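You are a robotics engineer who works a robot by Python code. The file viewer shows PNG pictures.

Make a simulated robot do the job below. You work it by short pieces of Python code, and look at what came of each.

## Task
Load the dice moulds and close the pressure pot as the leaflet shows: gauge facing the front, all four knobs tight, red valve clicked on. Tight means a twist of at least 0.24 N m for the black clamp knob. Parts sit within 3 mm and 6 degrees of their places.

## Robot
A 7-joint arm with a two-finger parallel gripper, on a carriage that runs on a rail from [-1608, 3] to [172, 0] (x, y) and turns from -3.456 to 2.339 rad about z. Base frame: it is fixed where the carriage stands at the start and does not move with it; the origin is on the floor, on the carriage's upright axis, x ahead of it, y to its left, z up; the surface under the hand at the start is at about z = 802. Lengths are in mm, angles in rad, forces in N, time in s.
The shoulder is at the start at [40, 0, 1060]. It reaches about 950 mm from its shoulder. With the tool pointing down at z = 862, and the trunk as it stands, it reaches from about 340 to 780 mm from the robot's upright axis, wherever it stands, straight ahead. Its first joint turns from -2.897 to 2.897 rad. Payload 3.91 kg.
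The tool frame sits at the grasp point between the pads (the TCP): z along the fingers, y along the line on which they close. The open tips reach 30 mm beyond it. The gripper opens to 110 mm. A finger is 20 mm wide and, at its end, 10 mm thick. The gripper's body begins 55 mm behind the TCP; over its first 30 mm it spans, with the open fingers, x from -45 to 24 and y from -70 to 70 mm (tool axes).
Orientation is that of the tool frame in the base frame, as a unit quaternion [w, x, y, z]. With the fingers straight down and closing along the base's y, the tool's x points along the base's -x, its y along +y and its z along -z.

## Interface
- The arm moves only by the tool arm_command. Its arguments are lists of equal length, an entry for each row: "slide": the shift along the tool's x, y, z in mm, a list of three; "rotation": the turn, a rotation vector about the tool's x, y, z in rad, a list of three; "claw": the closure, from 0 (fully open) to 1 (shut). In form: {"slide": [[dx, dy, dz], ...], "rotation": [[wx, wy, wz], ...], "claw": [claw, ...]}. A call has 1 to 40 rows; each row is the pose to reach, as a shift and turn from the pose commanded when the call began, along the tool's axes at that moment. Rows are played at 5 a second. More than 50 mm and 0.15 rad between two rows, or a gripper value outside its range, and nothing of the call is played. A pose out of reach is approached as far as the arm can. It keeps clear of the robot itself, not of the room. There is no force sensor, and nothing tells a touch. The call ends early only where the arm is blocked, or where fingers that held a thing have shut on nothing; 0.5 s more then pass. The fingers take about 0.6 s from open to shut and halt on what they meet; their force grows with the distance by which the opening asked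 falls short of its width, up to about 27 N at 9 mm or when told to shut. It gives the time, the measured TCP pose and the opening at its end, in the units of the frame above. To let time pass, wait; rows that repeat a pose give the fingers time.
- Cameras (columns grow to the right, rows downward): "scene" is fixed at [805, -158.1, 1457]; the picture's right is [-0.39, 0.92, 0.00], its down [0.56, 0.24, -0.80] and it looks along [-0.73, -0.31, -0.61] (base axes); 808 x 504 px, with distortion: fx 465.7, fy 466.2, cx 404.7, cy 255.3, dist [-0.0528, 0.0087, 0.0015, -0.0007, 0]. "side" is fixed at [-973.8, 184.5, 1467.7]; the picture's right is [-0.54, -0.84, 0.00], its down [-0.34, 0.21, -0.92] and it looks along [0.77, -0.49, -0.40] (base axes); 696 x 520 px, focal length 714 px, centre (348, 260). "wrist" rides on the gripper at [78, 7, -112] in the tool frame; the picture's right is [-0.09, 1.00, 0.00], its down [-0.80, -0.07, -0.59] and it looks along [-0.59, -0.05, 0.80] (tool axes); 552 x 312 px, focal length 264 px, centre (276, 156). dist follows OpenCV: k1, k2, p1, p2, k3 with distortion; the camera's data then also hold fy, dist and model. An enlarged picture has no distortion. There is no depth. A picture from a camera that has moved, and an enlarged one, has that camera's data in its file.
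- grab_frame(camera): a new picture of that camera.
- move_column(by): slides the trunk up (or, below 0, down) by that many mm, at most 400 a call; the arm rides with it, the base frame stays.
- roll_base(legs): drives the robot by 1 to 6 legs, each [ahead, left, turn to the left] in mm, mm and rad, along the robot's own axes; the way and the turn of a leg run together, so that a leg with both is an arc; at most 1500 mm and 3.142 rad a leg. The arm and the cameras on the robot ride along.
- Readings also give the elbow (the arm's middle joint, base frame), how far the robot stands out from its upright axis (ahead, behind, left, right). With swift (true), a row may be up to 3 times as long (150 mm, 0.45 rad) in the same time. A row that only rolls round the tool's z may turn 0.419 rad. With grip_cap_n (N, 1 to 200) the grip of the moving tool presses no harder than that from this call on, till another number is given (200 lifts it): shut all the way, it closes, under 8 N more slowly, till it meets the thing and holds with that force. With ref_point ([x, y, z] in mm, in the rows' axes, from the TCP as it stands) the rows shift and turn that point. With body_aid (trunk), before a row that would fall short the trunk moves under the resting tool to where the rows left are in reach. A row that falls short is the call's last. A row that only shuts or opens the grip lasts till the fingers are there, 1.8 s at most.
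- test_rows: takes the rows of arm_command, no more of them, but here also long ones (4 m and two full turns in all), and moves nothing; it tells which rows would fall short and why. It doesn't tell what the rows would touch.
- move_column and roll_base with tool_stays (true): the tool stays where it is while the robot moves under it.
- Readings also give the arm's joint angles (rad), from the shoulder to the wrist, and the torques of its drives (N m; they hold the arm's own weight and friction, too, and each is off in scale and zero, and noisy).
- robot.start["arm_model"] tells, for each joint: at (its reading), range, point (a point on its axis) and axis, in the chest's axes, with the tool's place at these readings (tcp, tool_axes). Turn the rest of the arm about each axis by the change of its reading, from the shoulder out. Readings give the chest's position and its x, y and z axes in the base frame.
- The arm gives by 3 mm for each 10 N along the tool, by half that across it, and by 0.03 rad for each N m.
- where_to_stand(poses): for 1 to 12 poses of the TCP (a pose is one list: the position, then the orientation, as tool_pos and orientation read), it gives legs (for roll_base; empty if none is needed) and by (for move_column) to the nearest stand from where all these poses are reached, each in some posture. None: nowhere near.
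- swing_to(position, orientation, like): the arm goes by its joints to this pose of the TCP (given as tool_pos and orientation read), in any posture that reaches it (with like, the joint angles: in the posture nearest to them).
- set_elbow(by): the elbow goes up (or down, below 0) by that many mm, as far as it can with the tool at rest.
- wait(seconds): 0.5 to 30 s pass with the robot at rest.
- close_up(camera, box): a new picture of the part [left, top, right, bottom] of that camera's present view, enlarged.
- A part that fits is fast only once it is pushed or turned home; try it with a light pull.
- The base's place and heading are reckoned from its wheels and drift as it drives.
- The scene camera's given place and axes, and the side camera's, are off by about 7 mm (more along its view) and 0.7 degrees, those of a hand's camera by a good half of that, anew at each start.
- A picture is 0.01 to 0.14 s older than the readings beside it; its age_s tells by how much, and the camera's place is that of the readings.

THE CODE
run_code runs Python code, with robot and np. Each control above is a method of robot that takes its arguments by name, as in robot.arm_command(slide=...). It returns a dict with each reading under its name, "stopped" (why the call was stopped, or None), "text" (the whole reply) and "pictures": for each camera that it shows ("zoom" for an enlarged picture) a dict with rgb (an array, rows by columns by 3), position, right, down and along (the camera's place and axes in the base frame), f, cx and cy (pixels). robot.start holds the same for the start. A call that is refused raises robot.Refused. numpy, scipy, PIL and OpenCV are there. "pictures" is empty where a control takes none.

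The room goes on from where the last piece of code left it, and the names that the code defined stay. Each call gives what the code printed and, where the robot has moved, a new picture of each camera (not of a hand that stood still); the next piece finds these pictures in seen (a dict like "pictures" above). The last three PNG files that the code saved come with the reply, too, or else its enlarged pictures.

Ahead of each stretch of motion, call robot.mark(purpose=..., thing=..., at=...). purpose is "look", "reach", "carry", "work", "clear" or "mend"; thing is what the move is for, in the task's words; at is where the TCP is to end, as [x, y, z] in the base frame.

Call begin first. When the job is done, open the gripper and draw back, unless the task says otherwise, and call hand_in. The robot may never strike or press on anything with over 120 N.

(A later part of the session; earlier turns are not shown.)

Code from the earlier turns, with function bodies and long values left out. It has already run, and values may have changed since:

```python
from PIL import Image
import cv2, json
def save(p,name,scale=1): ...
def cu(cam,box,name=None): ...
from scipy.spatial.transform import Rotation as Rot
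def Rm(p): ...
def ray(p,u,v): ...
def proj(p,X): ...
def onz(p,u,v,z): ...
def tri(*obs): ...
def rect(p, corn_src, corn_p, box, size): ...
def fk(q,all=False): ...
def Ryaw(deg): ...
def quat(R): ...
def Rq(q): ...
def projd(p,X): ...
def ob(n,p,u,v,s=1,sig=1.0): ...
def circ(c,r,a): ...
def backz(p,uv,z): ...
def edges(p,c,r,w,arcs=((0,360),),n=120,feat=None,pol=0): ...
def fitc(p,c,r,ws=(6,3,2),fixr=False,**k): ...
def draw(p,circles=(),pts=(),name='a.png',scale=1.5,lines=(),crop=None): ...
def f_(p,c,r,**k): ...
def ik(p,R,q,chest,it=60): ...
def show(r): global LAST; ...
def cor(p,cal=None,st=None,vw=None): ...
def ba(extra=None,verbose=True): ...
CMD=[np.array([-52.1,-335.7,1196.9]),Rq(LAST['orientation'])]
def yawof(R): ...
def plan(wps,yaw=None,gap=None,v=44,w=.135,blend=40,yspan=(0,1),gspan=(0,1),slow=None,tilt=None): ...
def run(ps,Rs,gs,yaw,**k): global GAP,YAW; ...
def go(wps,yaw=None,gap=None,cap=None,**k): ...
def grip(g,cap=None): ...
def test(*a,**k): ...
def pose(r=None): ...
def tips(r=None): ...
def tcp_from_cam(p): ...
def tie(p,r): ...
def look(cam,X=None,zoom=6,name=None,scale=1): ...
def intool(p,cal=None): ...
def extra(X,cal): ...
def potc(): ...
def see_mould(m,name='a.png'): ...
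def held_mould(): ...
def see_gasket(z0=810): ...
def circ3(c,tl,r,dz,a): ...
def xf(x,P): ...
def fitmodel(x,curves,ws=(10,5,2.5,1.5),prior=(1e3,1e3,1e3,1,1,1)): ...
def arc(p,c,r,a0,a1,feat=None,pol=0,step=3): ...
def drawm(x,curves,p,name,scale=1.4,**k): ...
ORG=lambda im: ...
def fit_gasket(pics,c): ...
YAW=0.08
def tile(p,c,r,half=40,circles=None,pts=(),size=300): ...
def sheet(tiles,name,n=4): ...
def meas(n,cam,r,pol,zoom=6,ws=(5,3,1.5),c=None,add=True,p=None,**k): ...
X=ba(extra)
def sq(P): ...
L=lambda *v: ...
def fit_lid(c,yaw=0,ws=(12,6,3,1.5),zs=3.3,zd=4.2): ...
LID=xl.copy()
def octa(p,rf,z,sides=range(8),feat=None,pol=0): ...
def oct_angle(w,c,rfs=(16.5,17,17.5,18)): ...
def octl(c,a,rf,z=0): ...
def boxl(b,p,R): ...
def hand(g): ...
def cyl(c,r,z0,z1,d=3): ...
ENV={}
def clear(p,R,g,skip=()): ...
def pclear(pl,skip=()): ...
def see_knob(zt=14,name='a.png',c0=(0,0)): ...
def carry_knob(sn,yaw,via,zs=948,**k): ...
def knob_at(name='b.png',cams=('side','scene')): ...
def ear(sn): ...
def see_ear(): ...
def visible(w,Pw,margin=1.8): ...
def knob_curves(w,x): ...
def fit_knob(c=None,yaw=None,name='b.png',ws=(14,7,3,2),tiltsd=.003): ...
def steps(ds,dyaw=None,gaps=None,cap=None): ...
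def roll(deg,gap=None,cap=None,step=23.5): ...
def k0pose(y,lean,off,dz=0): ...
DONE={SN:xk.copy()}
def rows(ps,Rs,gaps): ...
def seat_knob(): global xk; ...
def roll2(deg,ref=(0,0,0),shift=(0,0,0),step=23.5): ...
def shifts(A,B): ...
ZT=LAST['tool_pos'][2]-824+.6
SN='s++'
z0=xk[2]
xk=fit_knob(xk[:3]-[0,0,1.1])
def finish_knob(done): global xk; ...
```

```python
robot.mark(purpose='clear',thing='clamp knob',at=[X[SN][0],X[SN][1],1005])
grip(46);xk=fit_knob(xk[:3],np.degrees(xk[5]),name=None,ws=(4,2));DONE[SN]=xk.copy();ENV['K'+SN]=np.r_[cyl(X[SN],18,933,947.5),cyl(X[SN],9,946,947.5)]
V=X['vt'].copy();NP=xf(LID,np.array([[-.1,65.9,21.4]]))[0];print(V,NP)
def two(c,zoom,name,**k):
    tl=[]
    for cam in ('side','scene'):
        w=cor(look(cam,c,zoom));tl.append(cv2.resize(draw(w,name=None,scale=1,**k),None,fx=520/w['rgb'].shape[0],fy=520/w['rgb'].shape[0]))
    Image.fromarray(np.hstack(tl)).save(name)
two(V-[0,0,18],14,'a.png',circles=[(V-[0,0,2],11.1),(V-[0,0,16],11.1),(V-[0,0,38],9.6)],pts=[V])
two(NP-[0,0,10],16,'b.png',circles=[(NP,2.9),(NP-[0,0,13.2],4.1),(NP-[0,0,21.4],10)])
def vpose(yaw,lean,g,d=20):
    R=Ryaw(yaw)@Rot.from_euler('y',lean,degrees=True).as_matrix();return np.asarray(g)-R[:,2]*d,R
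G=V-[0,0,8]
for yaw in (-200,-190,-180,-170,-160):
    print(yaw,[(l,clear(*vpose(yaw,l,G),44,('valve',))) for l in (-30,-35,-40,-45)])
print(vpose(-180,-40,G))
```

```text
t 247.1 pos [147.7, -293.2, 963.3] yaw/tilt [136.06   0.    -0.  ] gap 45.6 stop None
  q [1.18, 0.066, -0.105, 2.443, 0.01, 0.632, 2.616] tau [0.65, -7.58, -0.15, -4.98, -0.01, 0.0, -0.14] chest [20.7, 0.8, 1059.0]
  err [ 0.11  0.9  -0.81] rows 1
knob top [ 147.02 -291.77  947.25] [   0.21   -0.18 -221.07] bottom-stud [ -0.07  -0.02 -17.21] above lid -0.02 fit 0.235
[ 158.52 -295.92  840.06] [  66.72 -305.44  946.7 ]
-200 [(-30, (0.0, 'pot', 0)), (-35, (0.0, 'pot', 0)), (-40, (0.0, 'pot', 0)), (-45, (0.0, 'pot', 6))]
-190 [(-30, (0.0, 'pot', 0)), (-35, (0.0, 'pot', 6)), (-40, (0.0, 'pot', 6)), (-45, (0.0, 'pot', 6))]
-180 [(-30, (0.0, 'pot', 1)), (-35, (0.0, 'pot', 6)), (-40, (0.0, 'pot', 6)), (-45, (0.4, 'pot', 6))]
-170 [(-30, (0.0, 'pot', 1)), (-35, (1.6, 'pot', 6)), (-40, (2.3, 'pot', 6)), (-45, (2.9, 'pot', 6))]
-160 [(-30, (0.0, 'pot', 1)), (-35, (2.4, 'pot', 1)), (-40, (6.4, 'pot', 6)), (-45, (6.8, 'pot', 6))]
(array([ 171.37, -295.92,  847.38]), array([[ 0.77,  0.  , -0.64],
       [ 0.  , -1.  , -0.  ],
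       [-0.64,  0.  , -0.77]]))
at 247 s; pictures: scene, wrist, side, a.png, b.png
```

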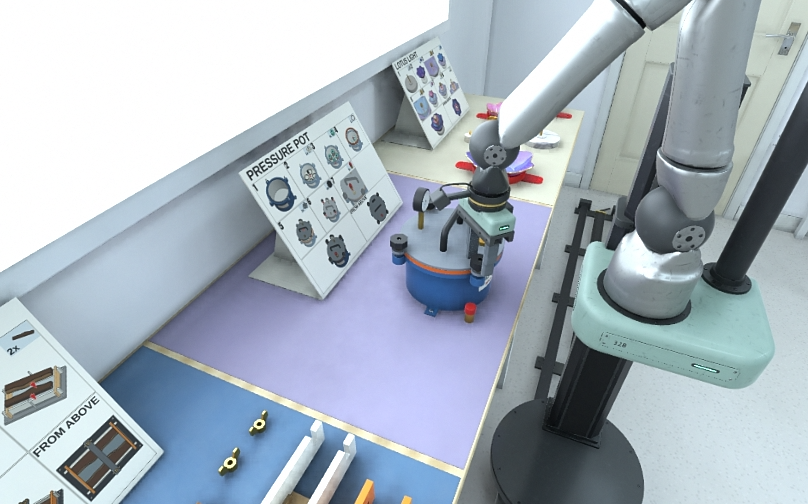

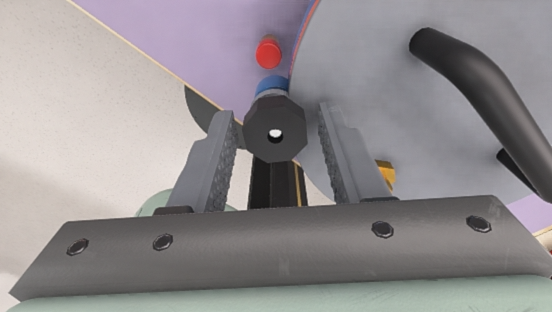

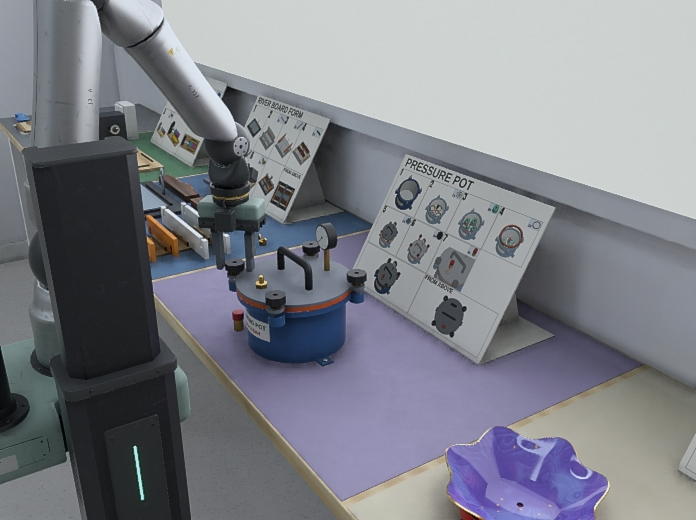

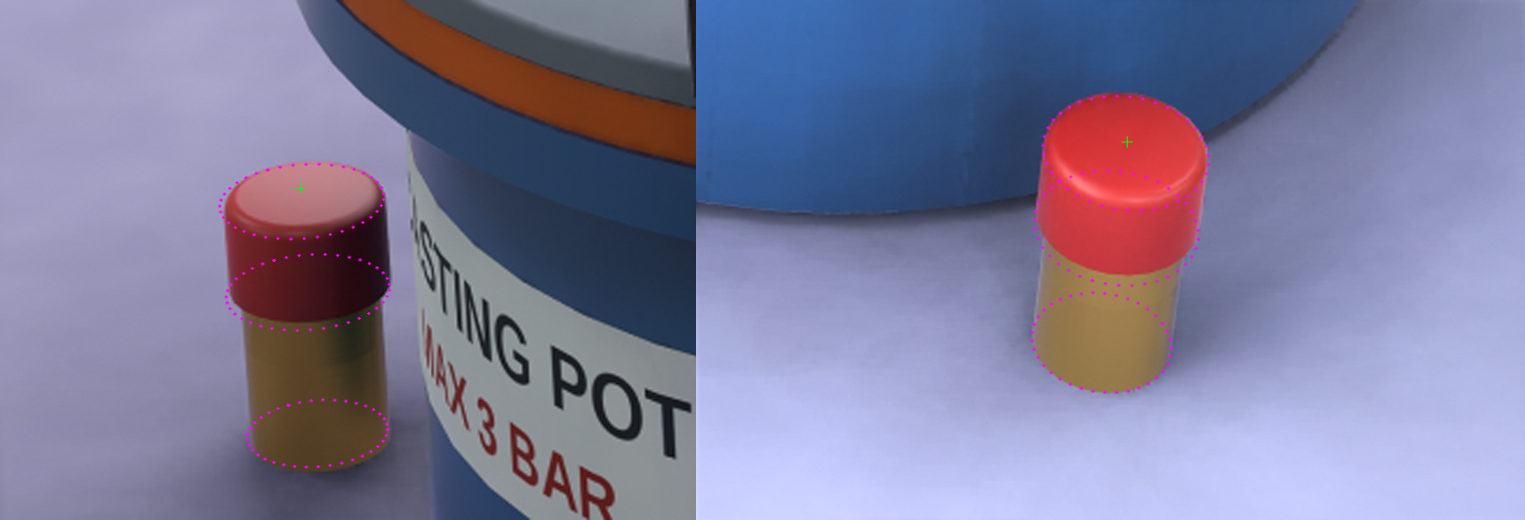

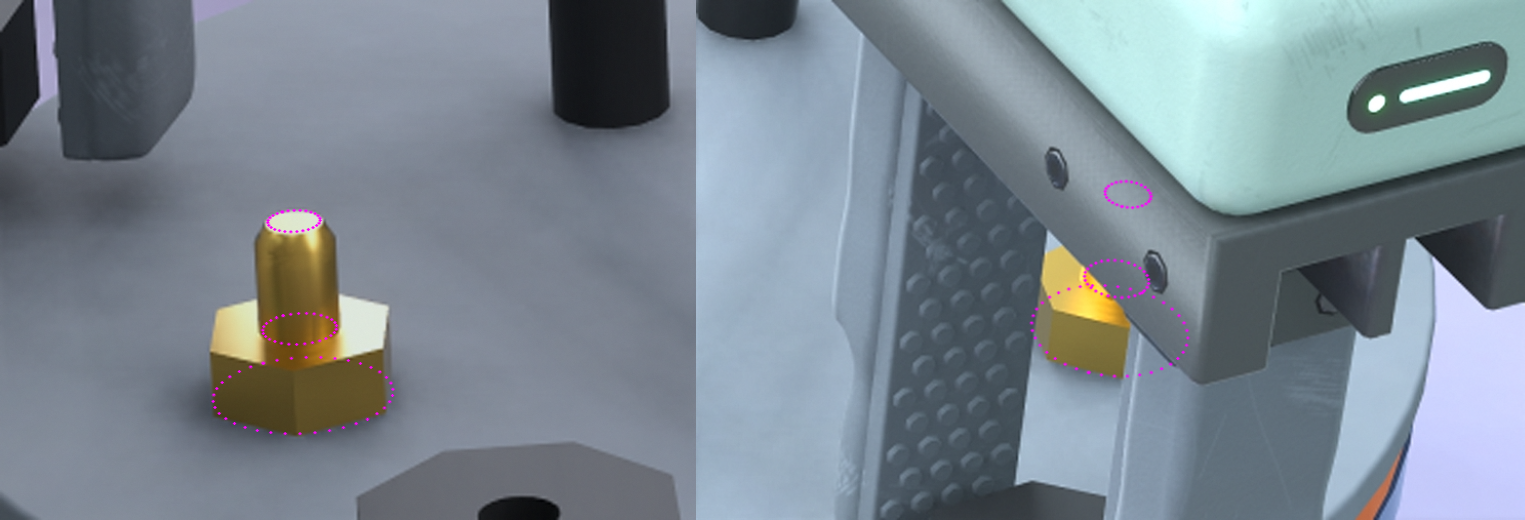

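```python
V=np.array([158.3,-296.1,840.1]);G=V-[0,0,9]
for yaw in (-165,-160,-155,-150): print(yaw,[(l,clear(*vpose(yaw,l,G,19),38,('valve',))) for l in (-38,-40,-42,-45)])
VY,VL=-158,-42
gp,gR=vpose(VY,VL,G,19);VT=gR[:,1]*np.radians(VL);BIAS=np.array([.7,-1.5,1.0])
pre=gp-gR[:,2]*38+BIAS
W=[(CMD[0][0],CMD[0][1],1010),(240,-262,1000),gp-gR[:,2]*85+BIAS,pre]
pl=plan(W,VY,38,yspan=(.17,.8),gspan=(.25,.7),blend=30,w=.115,tilt=VT)
print(len(pl[0]),pclear(pl),pclear(pl,('Ks++',)),np.abs(pl[1][-1]-gR).max(),max(Rot.from_matrix(a.T@b).magnitude() for a,b in zip(pl[1],pl[1][1:])))
np_,_=vpose(VY,VL,np.r_[NP[:2],933.5+29],19);print(gp,np_,clear(np_,gR,38))
ps=list(pl[0])+[gp,gp+[55,20,20],gp+[55,20,170],np_+[0,0,45],np_];Rs=list(pl[1])+[gR]*5
print(robot.test_rows(**rows(ps,Rs,[38]*len(ps)))['text'])
q=np.array(LAST['joint angles']);ch=np.array(LAST['chest position'])
for i,(p,R) in enumerate(zip(ps,Rs)):
    q,e=ik(p,R,q,ch)
    if i>=len(ps)-6: print(p,q,fk(q,True)[2][3]+ch)
```

```text
-165 [(-38, (3.6, 'pot', 6)), (-40, (3.6, 'pot', 6)), (-42, (3.7, 'pot', 6)), (-45, (3.9, 'pot', 6))]
-160 [(-38, (5.3, 'pot', 6)), (-40, (5.2, 'pot', 6)), (-42, (5.3, 'pot', 6)), (-45, (5.4, 'pot', 6))]
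-155 [(-38, (5.3, 'pot', 1)), (-40, (7.7, 'pot', 6)), (-42, (7.7, 'pot', 6)), (-45, (7.7, 'pot', 6))]
-150 [(-38, (4.6, 'pot', 1)), (-40, (7.6, 'pot', 1)), (-42, (9.8, 'pot', 6)), (-45, (9.9, 'pot', 6))]
17 (3.7, 'Ks++', 8, 0) (10.9, 'pot', 6, 0) 1.1102230246251565e-16 0.13145769146758518
[ 170.09 -291.34  845.22] [  78.51 -300.68  976.62] (21.7, 'pot', 6)
every row is in reach
[ 194.36 -283.31  874.46] [ 0.83  0.54  0.11  2.36 -0.95  0.91  2.89] [ 216.6  -163.54 1366.45]
[ 170.09 -291.34  845.22] [ 0.84  0.61  0.06  2.39 -1.07  0.82  2.98] [ 227.68 -184.12 1348.42]
[ 225.09 -271.34  865.22] [ 0.78  0.58  0.15  2.31 -0.9   0.94  2.92] [ 235.44 -164.4  1355.67]
[ 225.09 -271.34 1015.22] [ 0.85  0.2   0.22  2.27 -0.69  1.22  2.56] [ 140.25  -77.65 1424.18]
[  78.51 -300.68 1021.62] [ 1.08  0.01  0.04  2.48 -0.9   1.    2.36] [  81.69  -35.6  1438.57]
[  78.51 -300.68  976.62] [ 1.08  0.14  0.04  2.52 -1.    0.91  2.52] [ 103.7   -76.77 1430.45]
at 247 s; pictures: scene, wrist, side
```

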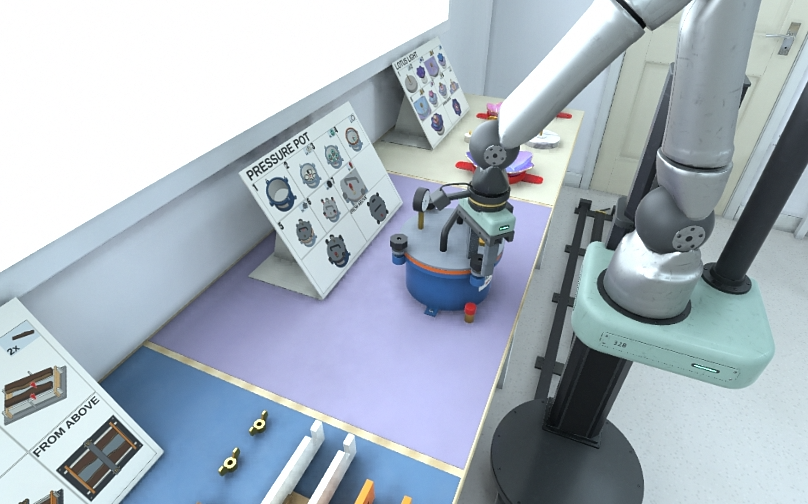

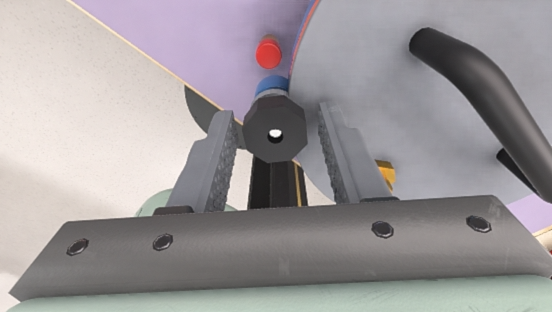

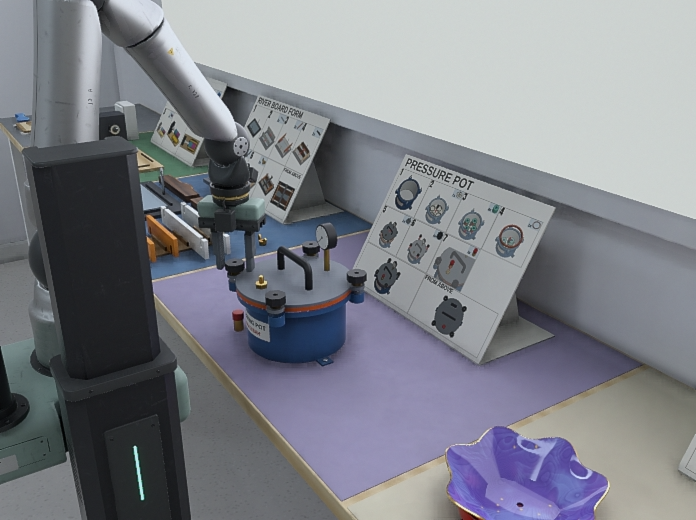

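```python
VY=-154;G=V-[0,0,8];gp,gR=vpose(VY,VL,G,19);VT=gR[:,1]*np.radians(VL)
W=[(CMD[0][0],CMD[0][1],1010),(240,-262,1000),gp-gR[:,2]*85+BIAS,gp-gR[:,2]*36+BIAS]
pl=plan(W,VY,39,yspan=(.17,.8),gspan=(.25,.7),blend=30,w=.115,tilt=VT)
c_=pclear(pl,('Ks++',));tx=robot.test_rows(**rows(list(pl[0])+[gp+BIAS],list(pl[1])+[gR],list(pl[2])+[39]))['text'];print(c_,tx);assert c_[0]>6 and 'every' in tx
robot.mark(purpose='reach',thing='red valve',at=gp.tolist())
run(*pl)
print('rot err',np.degrees(Rot.from_matrix(pose()[1]@gR.T).as_rotvec()))
def valve_curves(w,x,occl=True):
    d=w['position']-x[:3];az=np.degrees(np.arctan2(d[1],d[0]));cv=[]
    for r,zs in ((10.95,np.linspace(-12.5,-3,10)),(9.7,np.linspace(-36,-18,14))):
        for s in (1,-1):
            a=np.radians(az)+s*np.arccos(r/np.linalg.norm(d[:2]));n=np.array([np.cos(a),np.sin(a),0]);P=np.array([n*r+[0,0,z] for z in zs]);cv.append((w,P,P+[0,0,.01],P+.1*n,None,0))
    cv+=[arc(w,(0,0,-14.2),10.95,az-70,az+71,step=8),arc(w,(0,0,-38.1),9.7,az-70,az+71,step=8),arc(w,(0,0,-.4),10.2,az+125,az+236,step=8)]
    out=[]
    for c in cv:
        ok=visible(w,xf(x,c[1]),1.2) if occl else np.ones(len(c[1]),bool)
        if ok.any(): out.append((w,c[1][ok],c[2][ok],c[3][ok],c[4],c[5]))
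    return out
def fit_valve(c,cams=('side','scene'),name='b.png',ws=(12,6,3,2),prior=(5,5,5,.02,.02,1e-4)):
    x=np.r_[c,0,0,0];Ws=[cor(look(cam,c-[0,0,22],10 if cam!='wrist' else 2.2)) for cam in cams];cv=sum([valve_curves(w,x) for w in Ws],[])
    x,q=fitmodel(x,cv,ws=ws,prior=prior);b=xf(x,np.array([[0,0,-38.1]]))[0]
    print(cams,'valve top',x[:3],np.degrees(x[3:5]),'bottom',b,'fit',np.median([e for _,e in q]))
    if name: Image.fromarray(np.hstack([cv2.resize(drawm(x,cv,w,None,1),None,fx=520/w['rgb'].shape[0],fy=520/w['rgb'].shape[0]) for w in Ws])).save(name)
    return x
xv=fit_valve(V,('wrist',),'a.png',prior=(5,5,5,1e-3,1e-3,1e-4));xs=fit_valve(V,prior=(1,1,1,1e-3,1e-3,1e-4))
print('grip point in tool',pose()[1].T@(xv[:3]-[0,0,8]-pose()[0]))
```

```text
(10.7, 'pot', 6, 0) every row is in reach
t 251.0 pos [190.8, -279.5, 871.8] yaw/tilt [-146.52   37.17  -21.61] gap 39.6 stop None
  q [0.806, 0.532, 0.103, 2.402, -1.018, 0.878, 2.911] tau [0.46, -13.83, 0.09, -1.17, -0.24, 0.6, -0.05] chest [20.7, 0.9, 1058.7]
  err [-1.28  1.97 -2.17] rows 18
rot err [0.05 0.24 0.08]
('wrist',) valve top [ 158.3 -296.1  840.1] [0. 0.] bottom [ 158.3 -296.1  802. ] fit nan
('side', 'scene') valve top [ 157.95 -296.01  839.65] [ 0. -0.] bottom [ 157.95 -296.01  801.55] fit 0.37
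grip point in tool [-0.37  0.73 53.92]
at 251 s; pictures: scene, wrist, side, a.png, b.png
```

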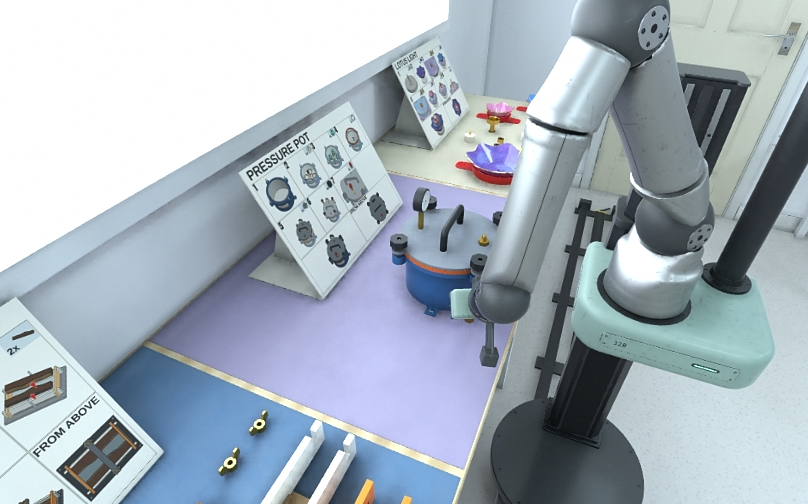

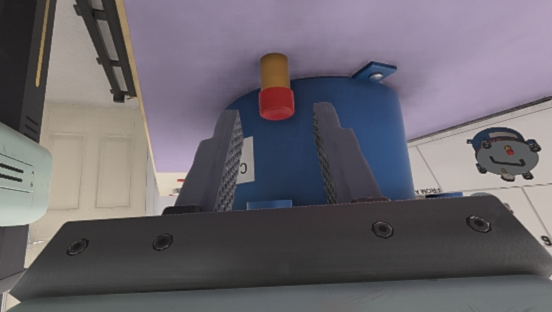

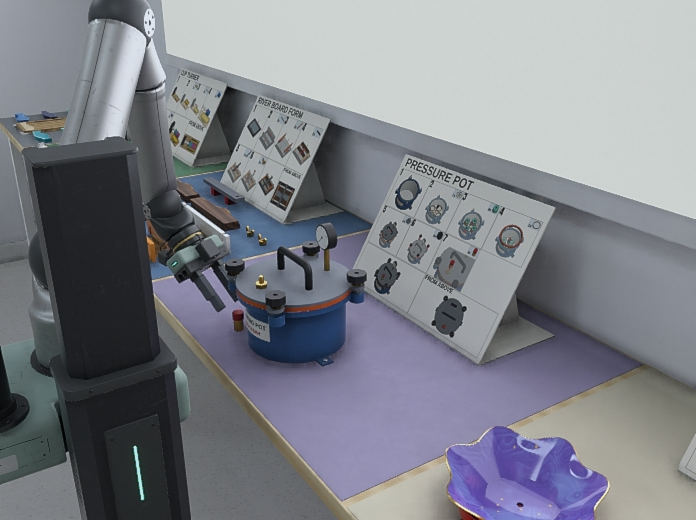

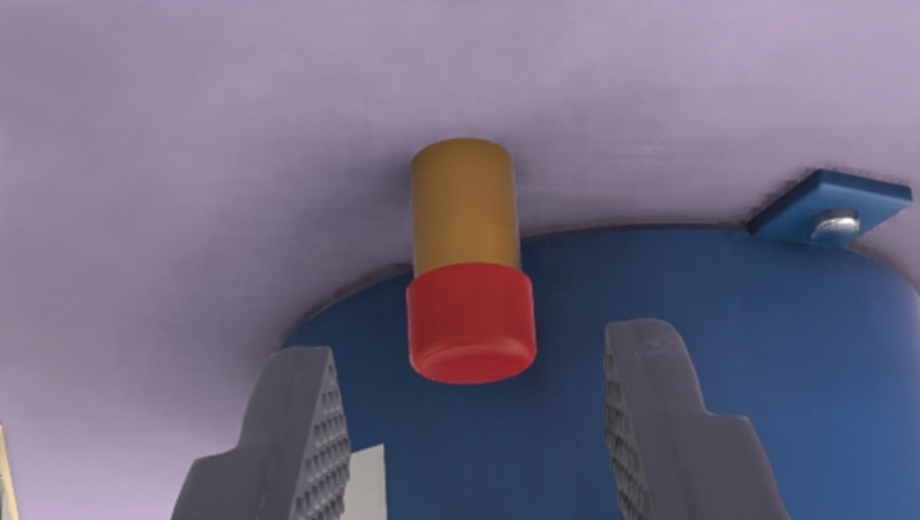

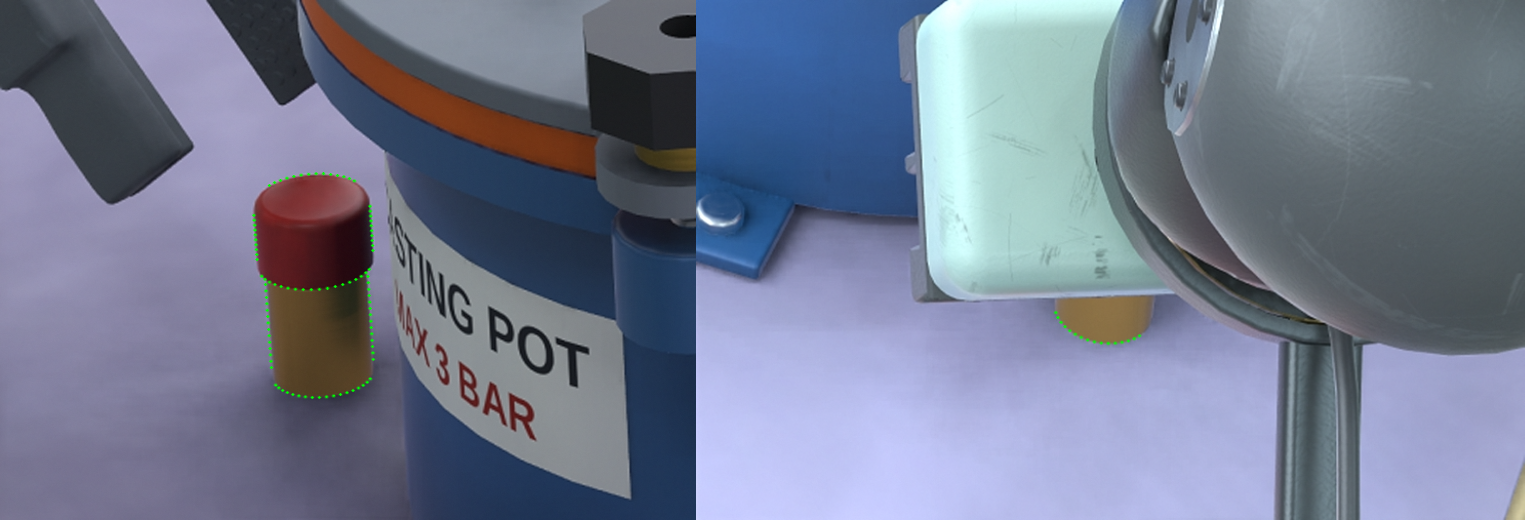

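```python
def visible(w,Pw,margin=1.8):
    p,R=pose();o=(w['position']-p)@R;Q=(Pw-p)@R;d=o-Q;ok=np.ones(len(Q),bool)
    for i,b in enumerate(hand(LAST['finger_gap'])):
        if i==2 and np.linalg.norm(o)<200: continue
        b=np.array(b,float)+[-margin,margin];t0=(b[:,0]-Q)/d;t1=(b[:,1]-Q)/d
        lo=np.minimum(t0,t1).max(1);hi=np.maximum(t0,t1).min(1);ok&=~((hi>np.maximum(lo,0))&(lo<1))
    return ok
xv=fit_valve(V,('wrist',),'a.png',prior=(1,1,1,1e-3,1e-3,1e-4))
g=pose()[1].T@(xv[:3]-[0,0,8]-pose()[0]);print('grip point in tool',g);assert abs(g[0])<3 and abs(g[1])<3 and abs(g[2]-54.3)<3
d=CMD[1]@np.array([g[0],g[1],(g[2]+54.3)/2-19])
go([CMD[0]+d],v=14,tilt=VT)
xv=fit_valve(V,('wrist',),None,prior=(1,1,1,1e-3,1e-3,1e-4),ws=(8,4,2));g=pose()[1].T@(xv[:3]-[0,0,8]-pose()[0]);print('grip point in tool',g)
assert abs(g[1])<2
grip(0,200)
xv=fit_valve(V,('wrist','side'),'b.png',ws=(8,4,2))
```

```text
('wrist',) valve top [ 156.77 -295.68  839.15] [-0.  0.] bottom [ 156.76 -295.68  801.05] fit 0.36
grip point in tool [-0.62 -0.32 55.42]
t 252.2 pos [168.8, -290.8, 846.7] yaw/tilt [-146.52   37.17  -21.61] gap 39.6 stop None
  q [0.84, 0.606, 0.065, 2.417, -1.141, 0.813, 2.997] tau [0.08, -14.81, -0.06, -0.41, -0.14, 0.67, -0.07] chest [19.7, 1.1, 1059.2]
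  err [-1.16  1.1  -1.04] rows 5
('wrist',) valve top [ 157.   -296.33  839.88] [-0.    0.01] bottom [ 156.99 -296.33  801.78] fit 0.24
grip point in tool [ 0.3  -0.18 19.73]
t 252.8 pos [168.8, -290.7, 846.7] yaw/tilt [-146.52   37.17  -21.61] gap 20.2 stop None
  q [0.84, 0.604, 0.065, 2.417, -1.141, 0.813, 2.997] tau [0.22, -14.26, 0.01, -0.94, -0.09, 0.72, -0.09] chest [19.6, 1.1, 1059.2]
  err [-1.16  1.2  -1.04] rows 1
('wrist', 'side') valve top [ 157.45 -295.97  840.07] [ 0.21 -0.03] bottom [ 157.47 -295.83  801.97] fit 0.3
at 253 s; pictures: scene, wrist, side, a.png, b.png
```

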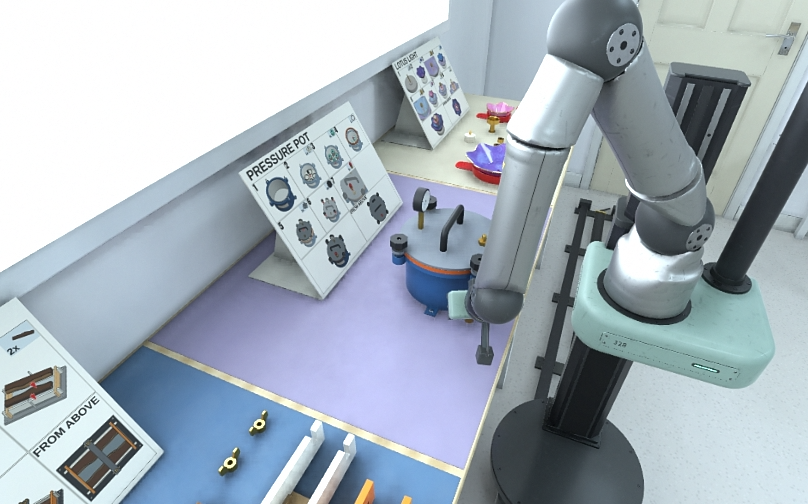

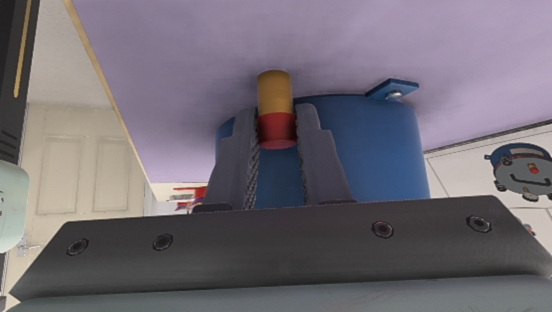

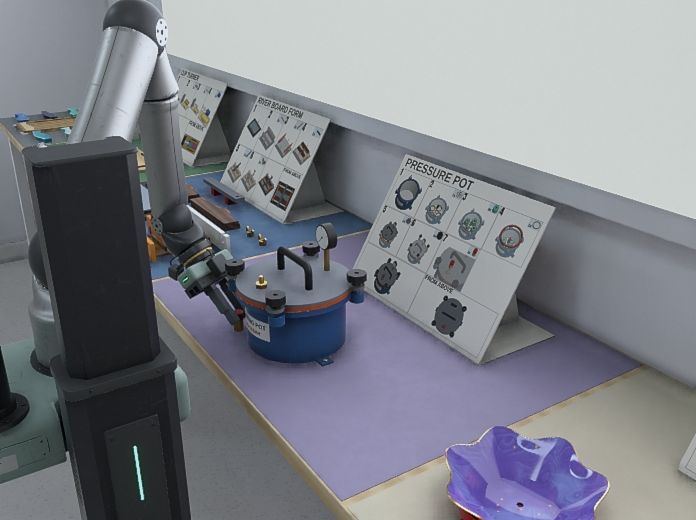

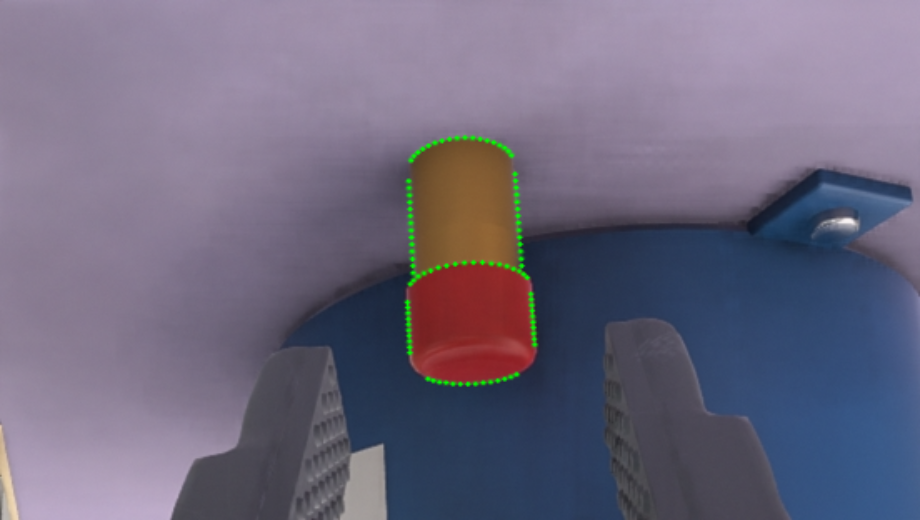

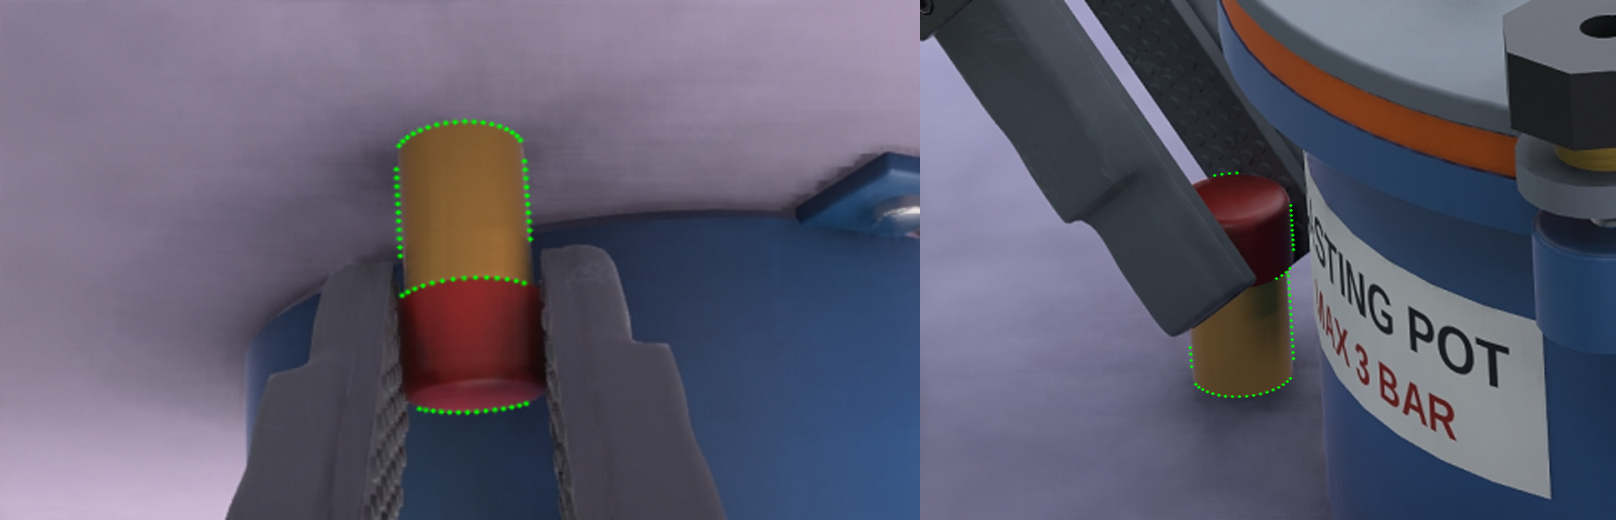

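```python
ENV.pop('valve')
vt_=CMD[1].T@(xv[:3]-CMD[0]);VREL=pose()[1].T@(xv[:3]-pose()[0])
NY=-168;_,nR=vpose(NY,VL,G);NT=nR[:,1]*np.radians(VL)
t=NP+[0,0,5.5+38.1]-nR@vt_
a=CMD[0]-gR[:,2]*75
pl=plan([a,(a[0],a[1]-8,1040),(t[0],t[1],1040),t],NY,yspan=(.4,.85),blend=30,tilt=NT,v=36)
c_=pclear(pl);tx=robot.test_rows(**rows(list(pl[0])+[t-[0,0,30]],list(pl[1])+[nR],list(pl[2])+[0]))['text'];print(c_,tx)
E=np.concatenate(list(ENV.values()));print([round(min(np.linalg.norm(E-(p+R@vt_-[0,0,dz]),axis=1).min() for dz in (5,20,33))-11) for p,R in zip(*pl[:2])])
assert c_[0]>6 and 'every' in tx
robot.mark(purpose='carry',thing='red valve',at=(t-[0,0,19]).tolist())
run(*pl)
print('rot err',np.degrees(Rot.from_matrix(pose()[1]@nR.T).as_rotvec()))
xv=fit_valve(pose()[0]+pose()[1]@VREL,('side','scene'),'b.png',prior=(2,2,2,.01,.01,1e-4))
xw=fit_valve(pose()[0]+pose()[1]@VREL,('wrist',),None,prior=(.3,.3,.3,.003,.003,1e-4),ws=(4,2))
print(NP)
w=cor(look('wrist',NP+[0,0,10],2.2));draw(w,[(NP,2.9),(NP-[0,0,13.2],4.3),(NP-[0,0,21.4],10)],[],'a.png',2.5);
two(NP,16,'c.png',circles=[(NP,2.9),(NP-[0,0,13.2],4.3),(NP-[0,0,21.4],10)])
```

```text
(12.0, 'pot', 6, 0) every row is in reach
[20, 30, 25, 32, 28, 29, 43, 41, 41, 51, 49, 28, 21]
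t 255.9 pos [79.8, -303.2, 996.2] yaw/tilt [-163.99   41.19  -10.49] gap 20.2 stop None
  q [1.025, 0.136, -0.031, 2.436, -0.841, 1.03, 2.492] tau [0.29, -9.67, 0.22, -4.46, -0.36, 0.65, -0.15] chest [19.7, 1.1, 1058.7]
  err [-0.04  1.32 -1.77] rows 13
rot err [ 0.14  0.31 -0.02]
('side', 'scene') valve top [  68.68 -305.42  989.34] [ 0.48 -0.04] bottom [  68.71 -305.1   951.25] fit 0.28
('wrist',) valve top [  66.79 -305.88  989.35] [0.02 0.02] bottom [  66.78 -305.87  951.25] fit 0.22
[  66.72 -305.44  946.7 ]
at 256 s; pictures: scene, wrist, side, b.png, a.png, c.png
```

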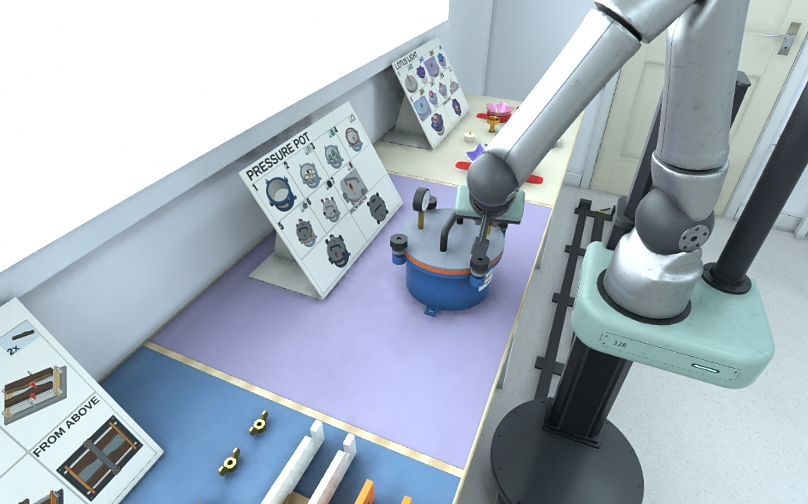

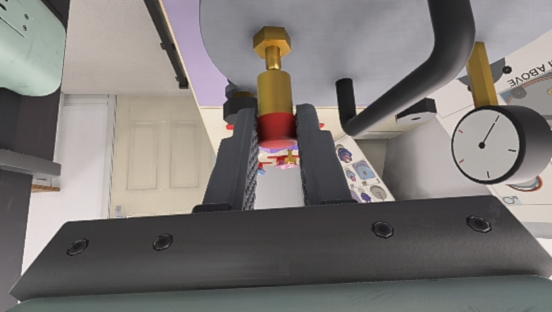

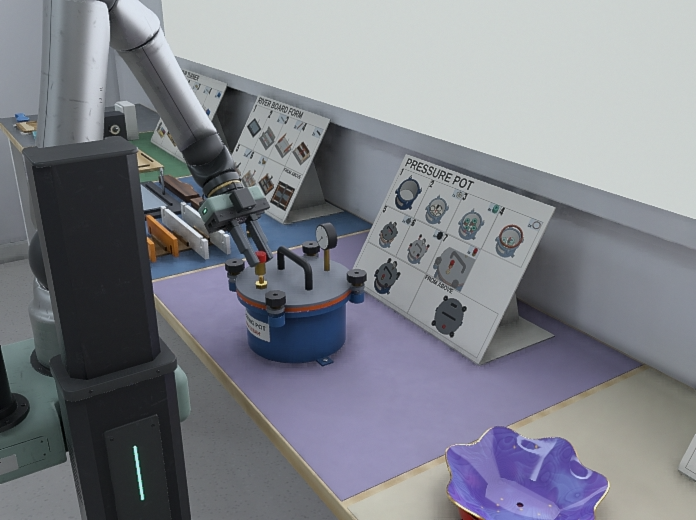

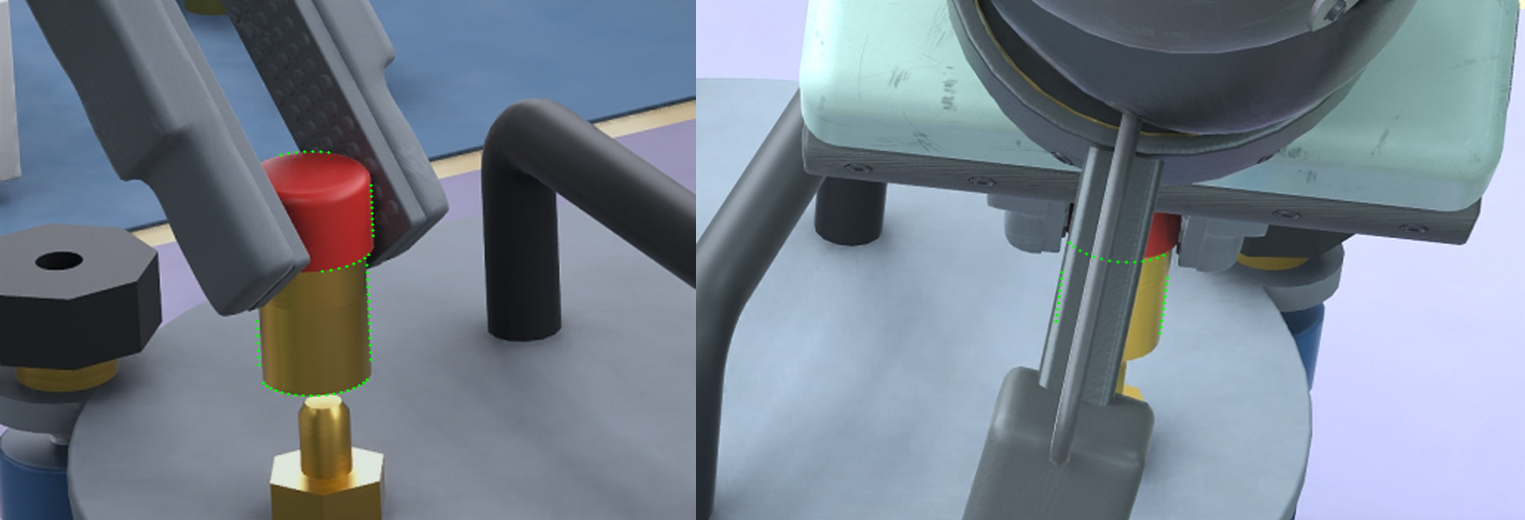

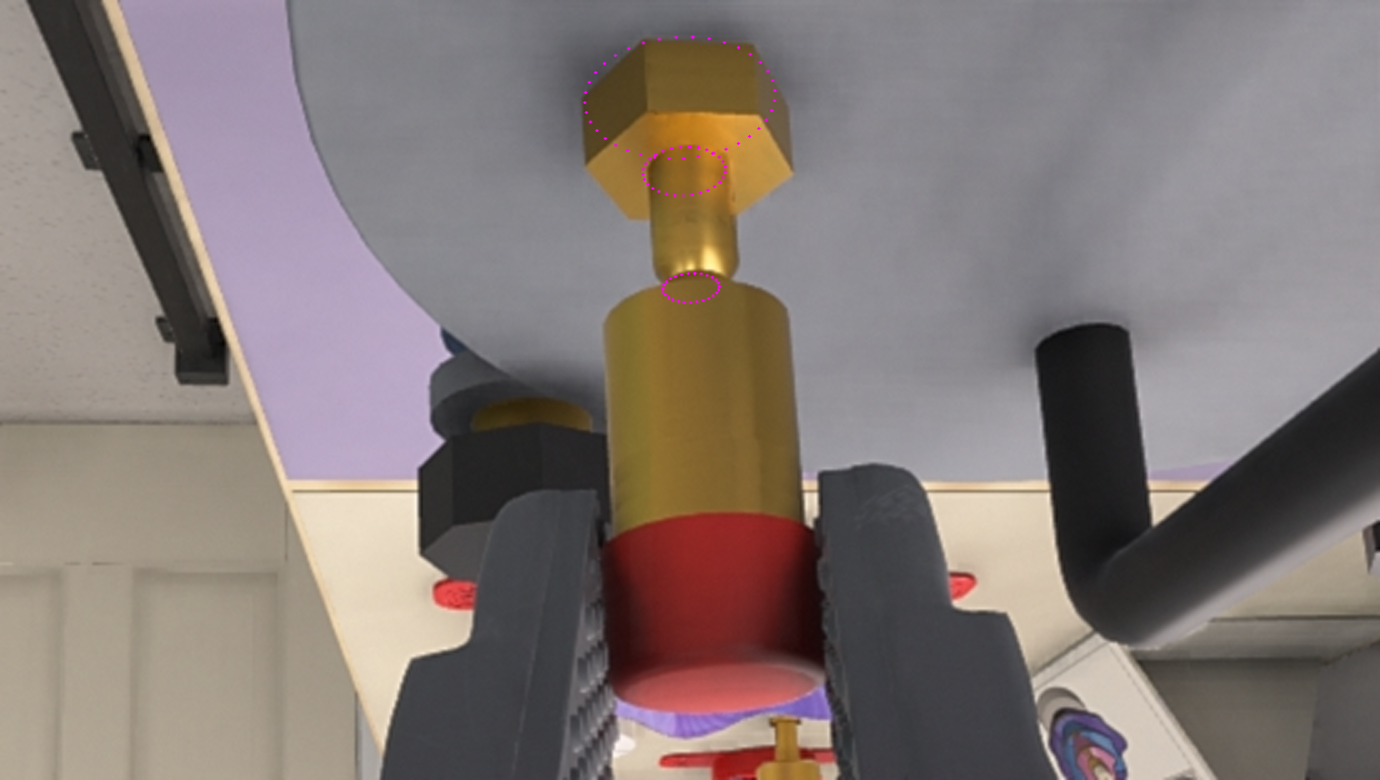

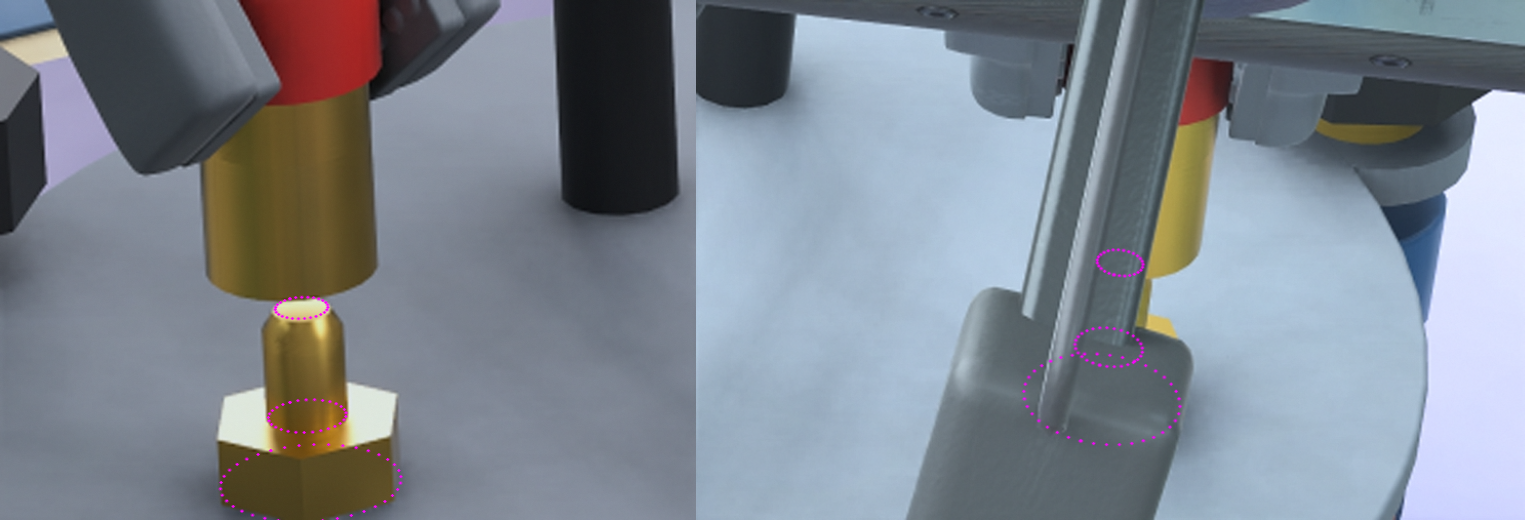

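```python
Z0=LAST['tool_pos'][2];TAU0=np.array(LAST['joint torques'])
def force():
    pp,Rt,pts,axs=fk(LAST['joint angles'],True);J=np.cross(axs,pp+Rt@VREL-[0,0,30]-pts)
    return np.linalg.lstsq(J,np.array(LAST['joint torques'])-TAU0,rcond=None)[0]
steps([(-1.5,-.4,-z) for z in (1.5,3.5,6,9,12)]);print('force',force())
xv=fit_valve(pose()[0]+pose()[1]@VREL,('side','wrist'),'b.png',prior=(2,2,2,.02,.02,1e-4),ws=(8,4,2))
```

```text
t 257.2 pos [78.6, -303.9, 985.0] yaw/tilt [-164.15   41.1   -10.42] gap 20.2 stop None
  q [1.025, 0.166, -0.038, 2.443, -0.859, 1.0, 2.52] tau [0.87, -8.28, -0.72, -3.42, -0.49, 0.26, -0.11] chest [19.8, 1.3, 1058.8]
  err [ 0.26  1.02 -0.97] rows 5
force [-0.   -0.   -0.01]
('side', 'wrist') valve top [  66.78 -305.61  978.58] [-0.44 -0.33] bottom [  67.   -305.91  940.49] fit 0.48
at 257 s; pictures: scene, wrist, side, b.png
```

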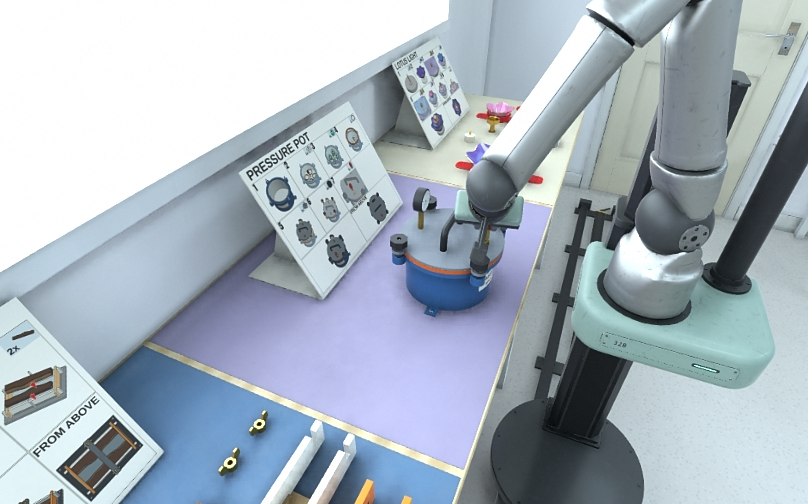

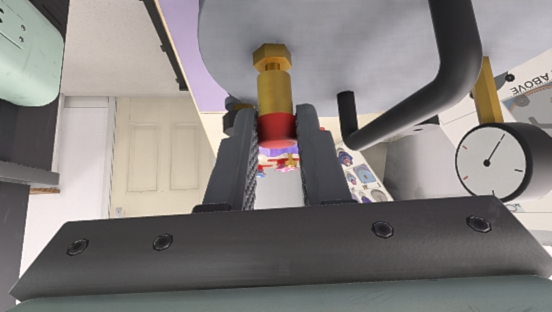

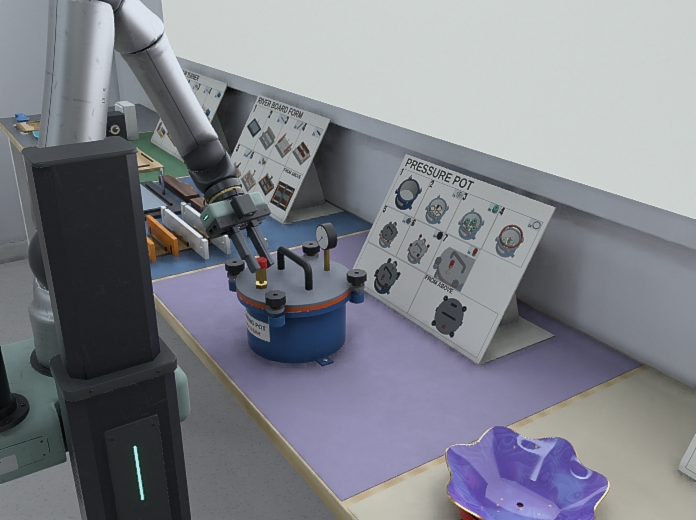

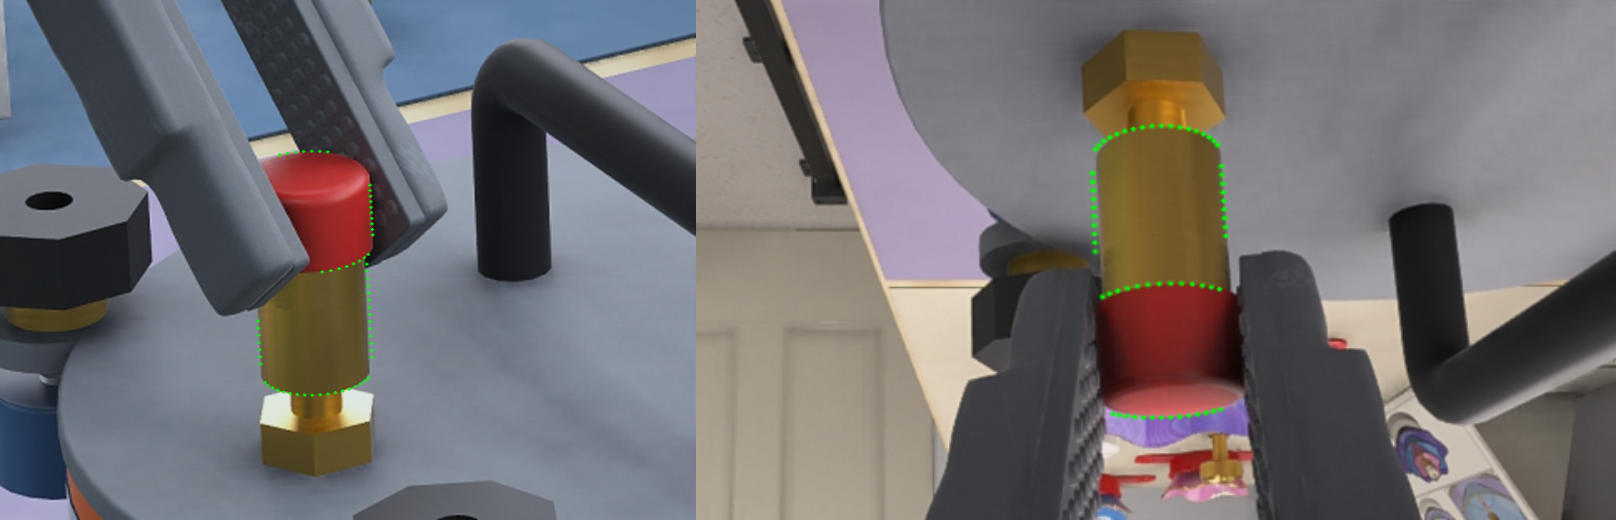

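```python
robot.mark(purpose='work',thing='red valve',at=(CMD[0]-[0,0,8]).tolist())
steps([(0,0,-3),(0,0,-6),(-.5,-.1,-8.5),(-1.2,-.25,-11)]);print('force',force()*1000)
xv=fit_valve(pose()[0]+pose()[1]@VREL,('side','wrist'),'b.png',prior=(2,2,2,.02,.02,1e-4),ws=(8,4,2))
```

```text
t 258.4 pos [78.9, -303.0, 978.7] yaw/tilt [-164.03   41.33  -10.63] gap 20.2 stop None
  q [1.021, 0.188, -0.04, 2.447, -0.871, 0.986, 2.545] tau [0.65, -5.38, -0.85, -1.65, -0.1, -0.8, -0.03] chest [20.3, 1.1, 1060.1]
  err [1.76 2.17 3.73] rows 4
force [ -3.33  -1.56 -15.64]
('side', 'wrist') valve top [  66.07 -305.38  971.95] [ 0.45 -0.72] bottom [  66.55 -305.08  933.86] fit 0.6
at 258 s; pictures: scene, wrist, side, b.png
```

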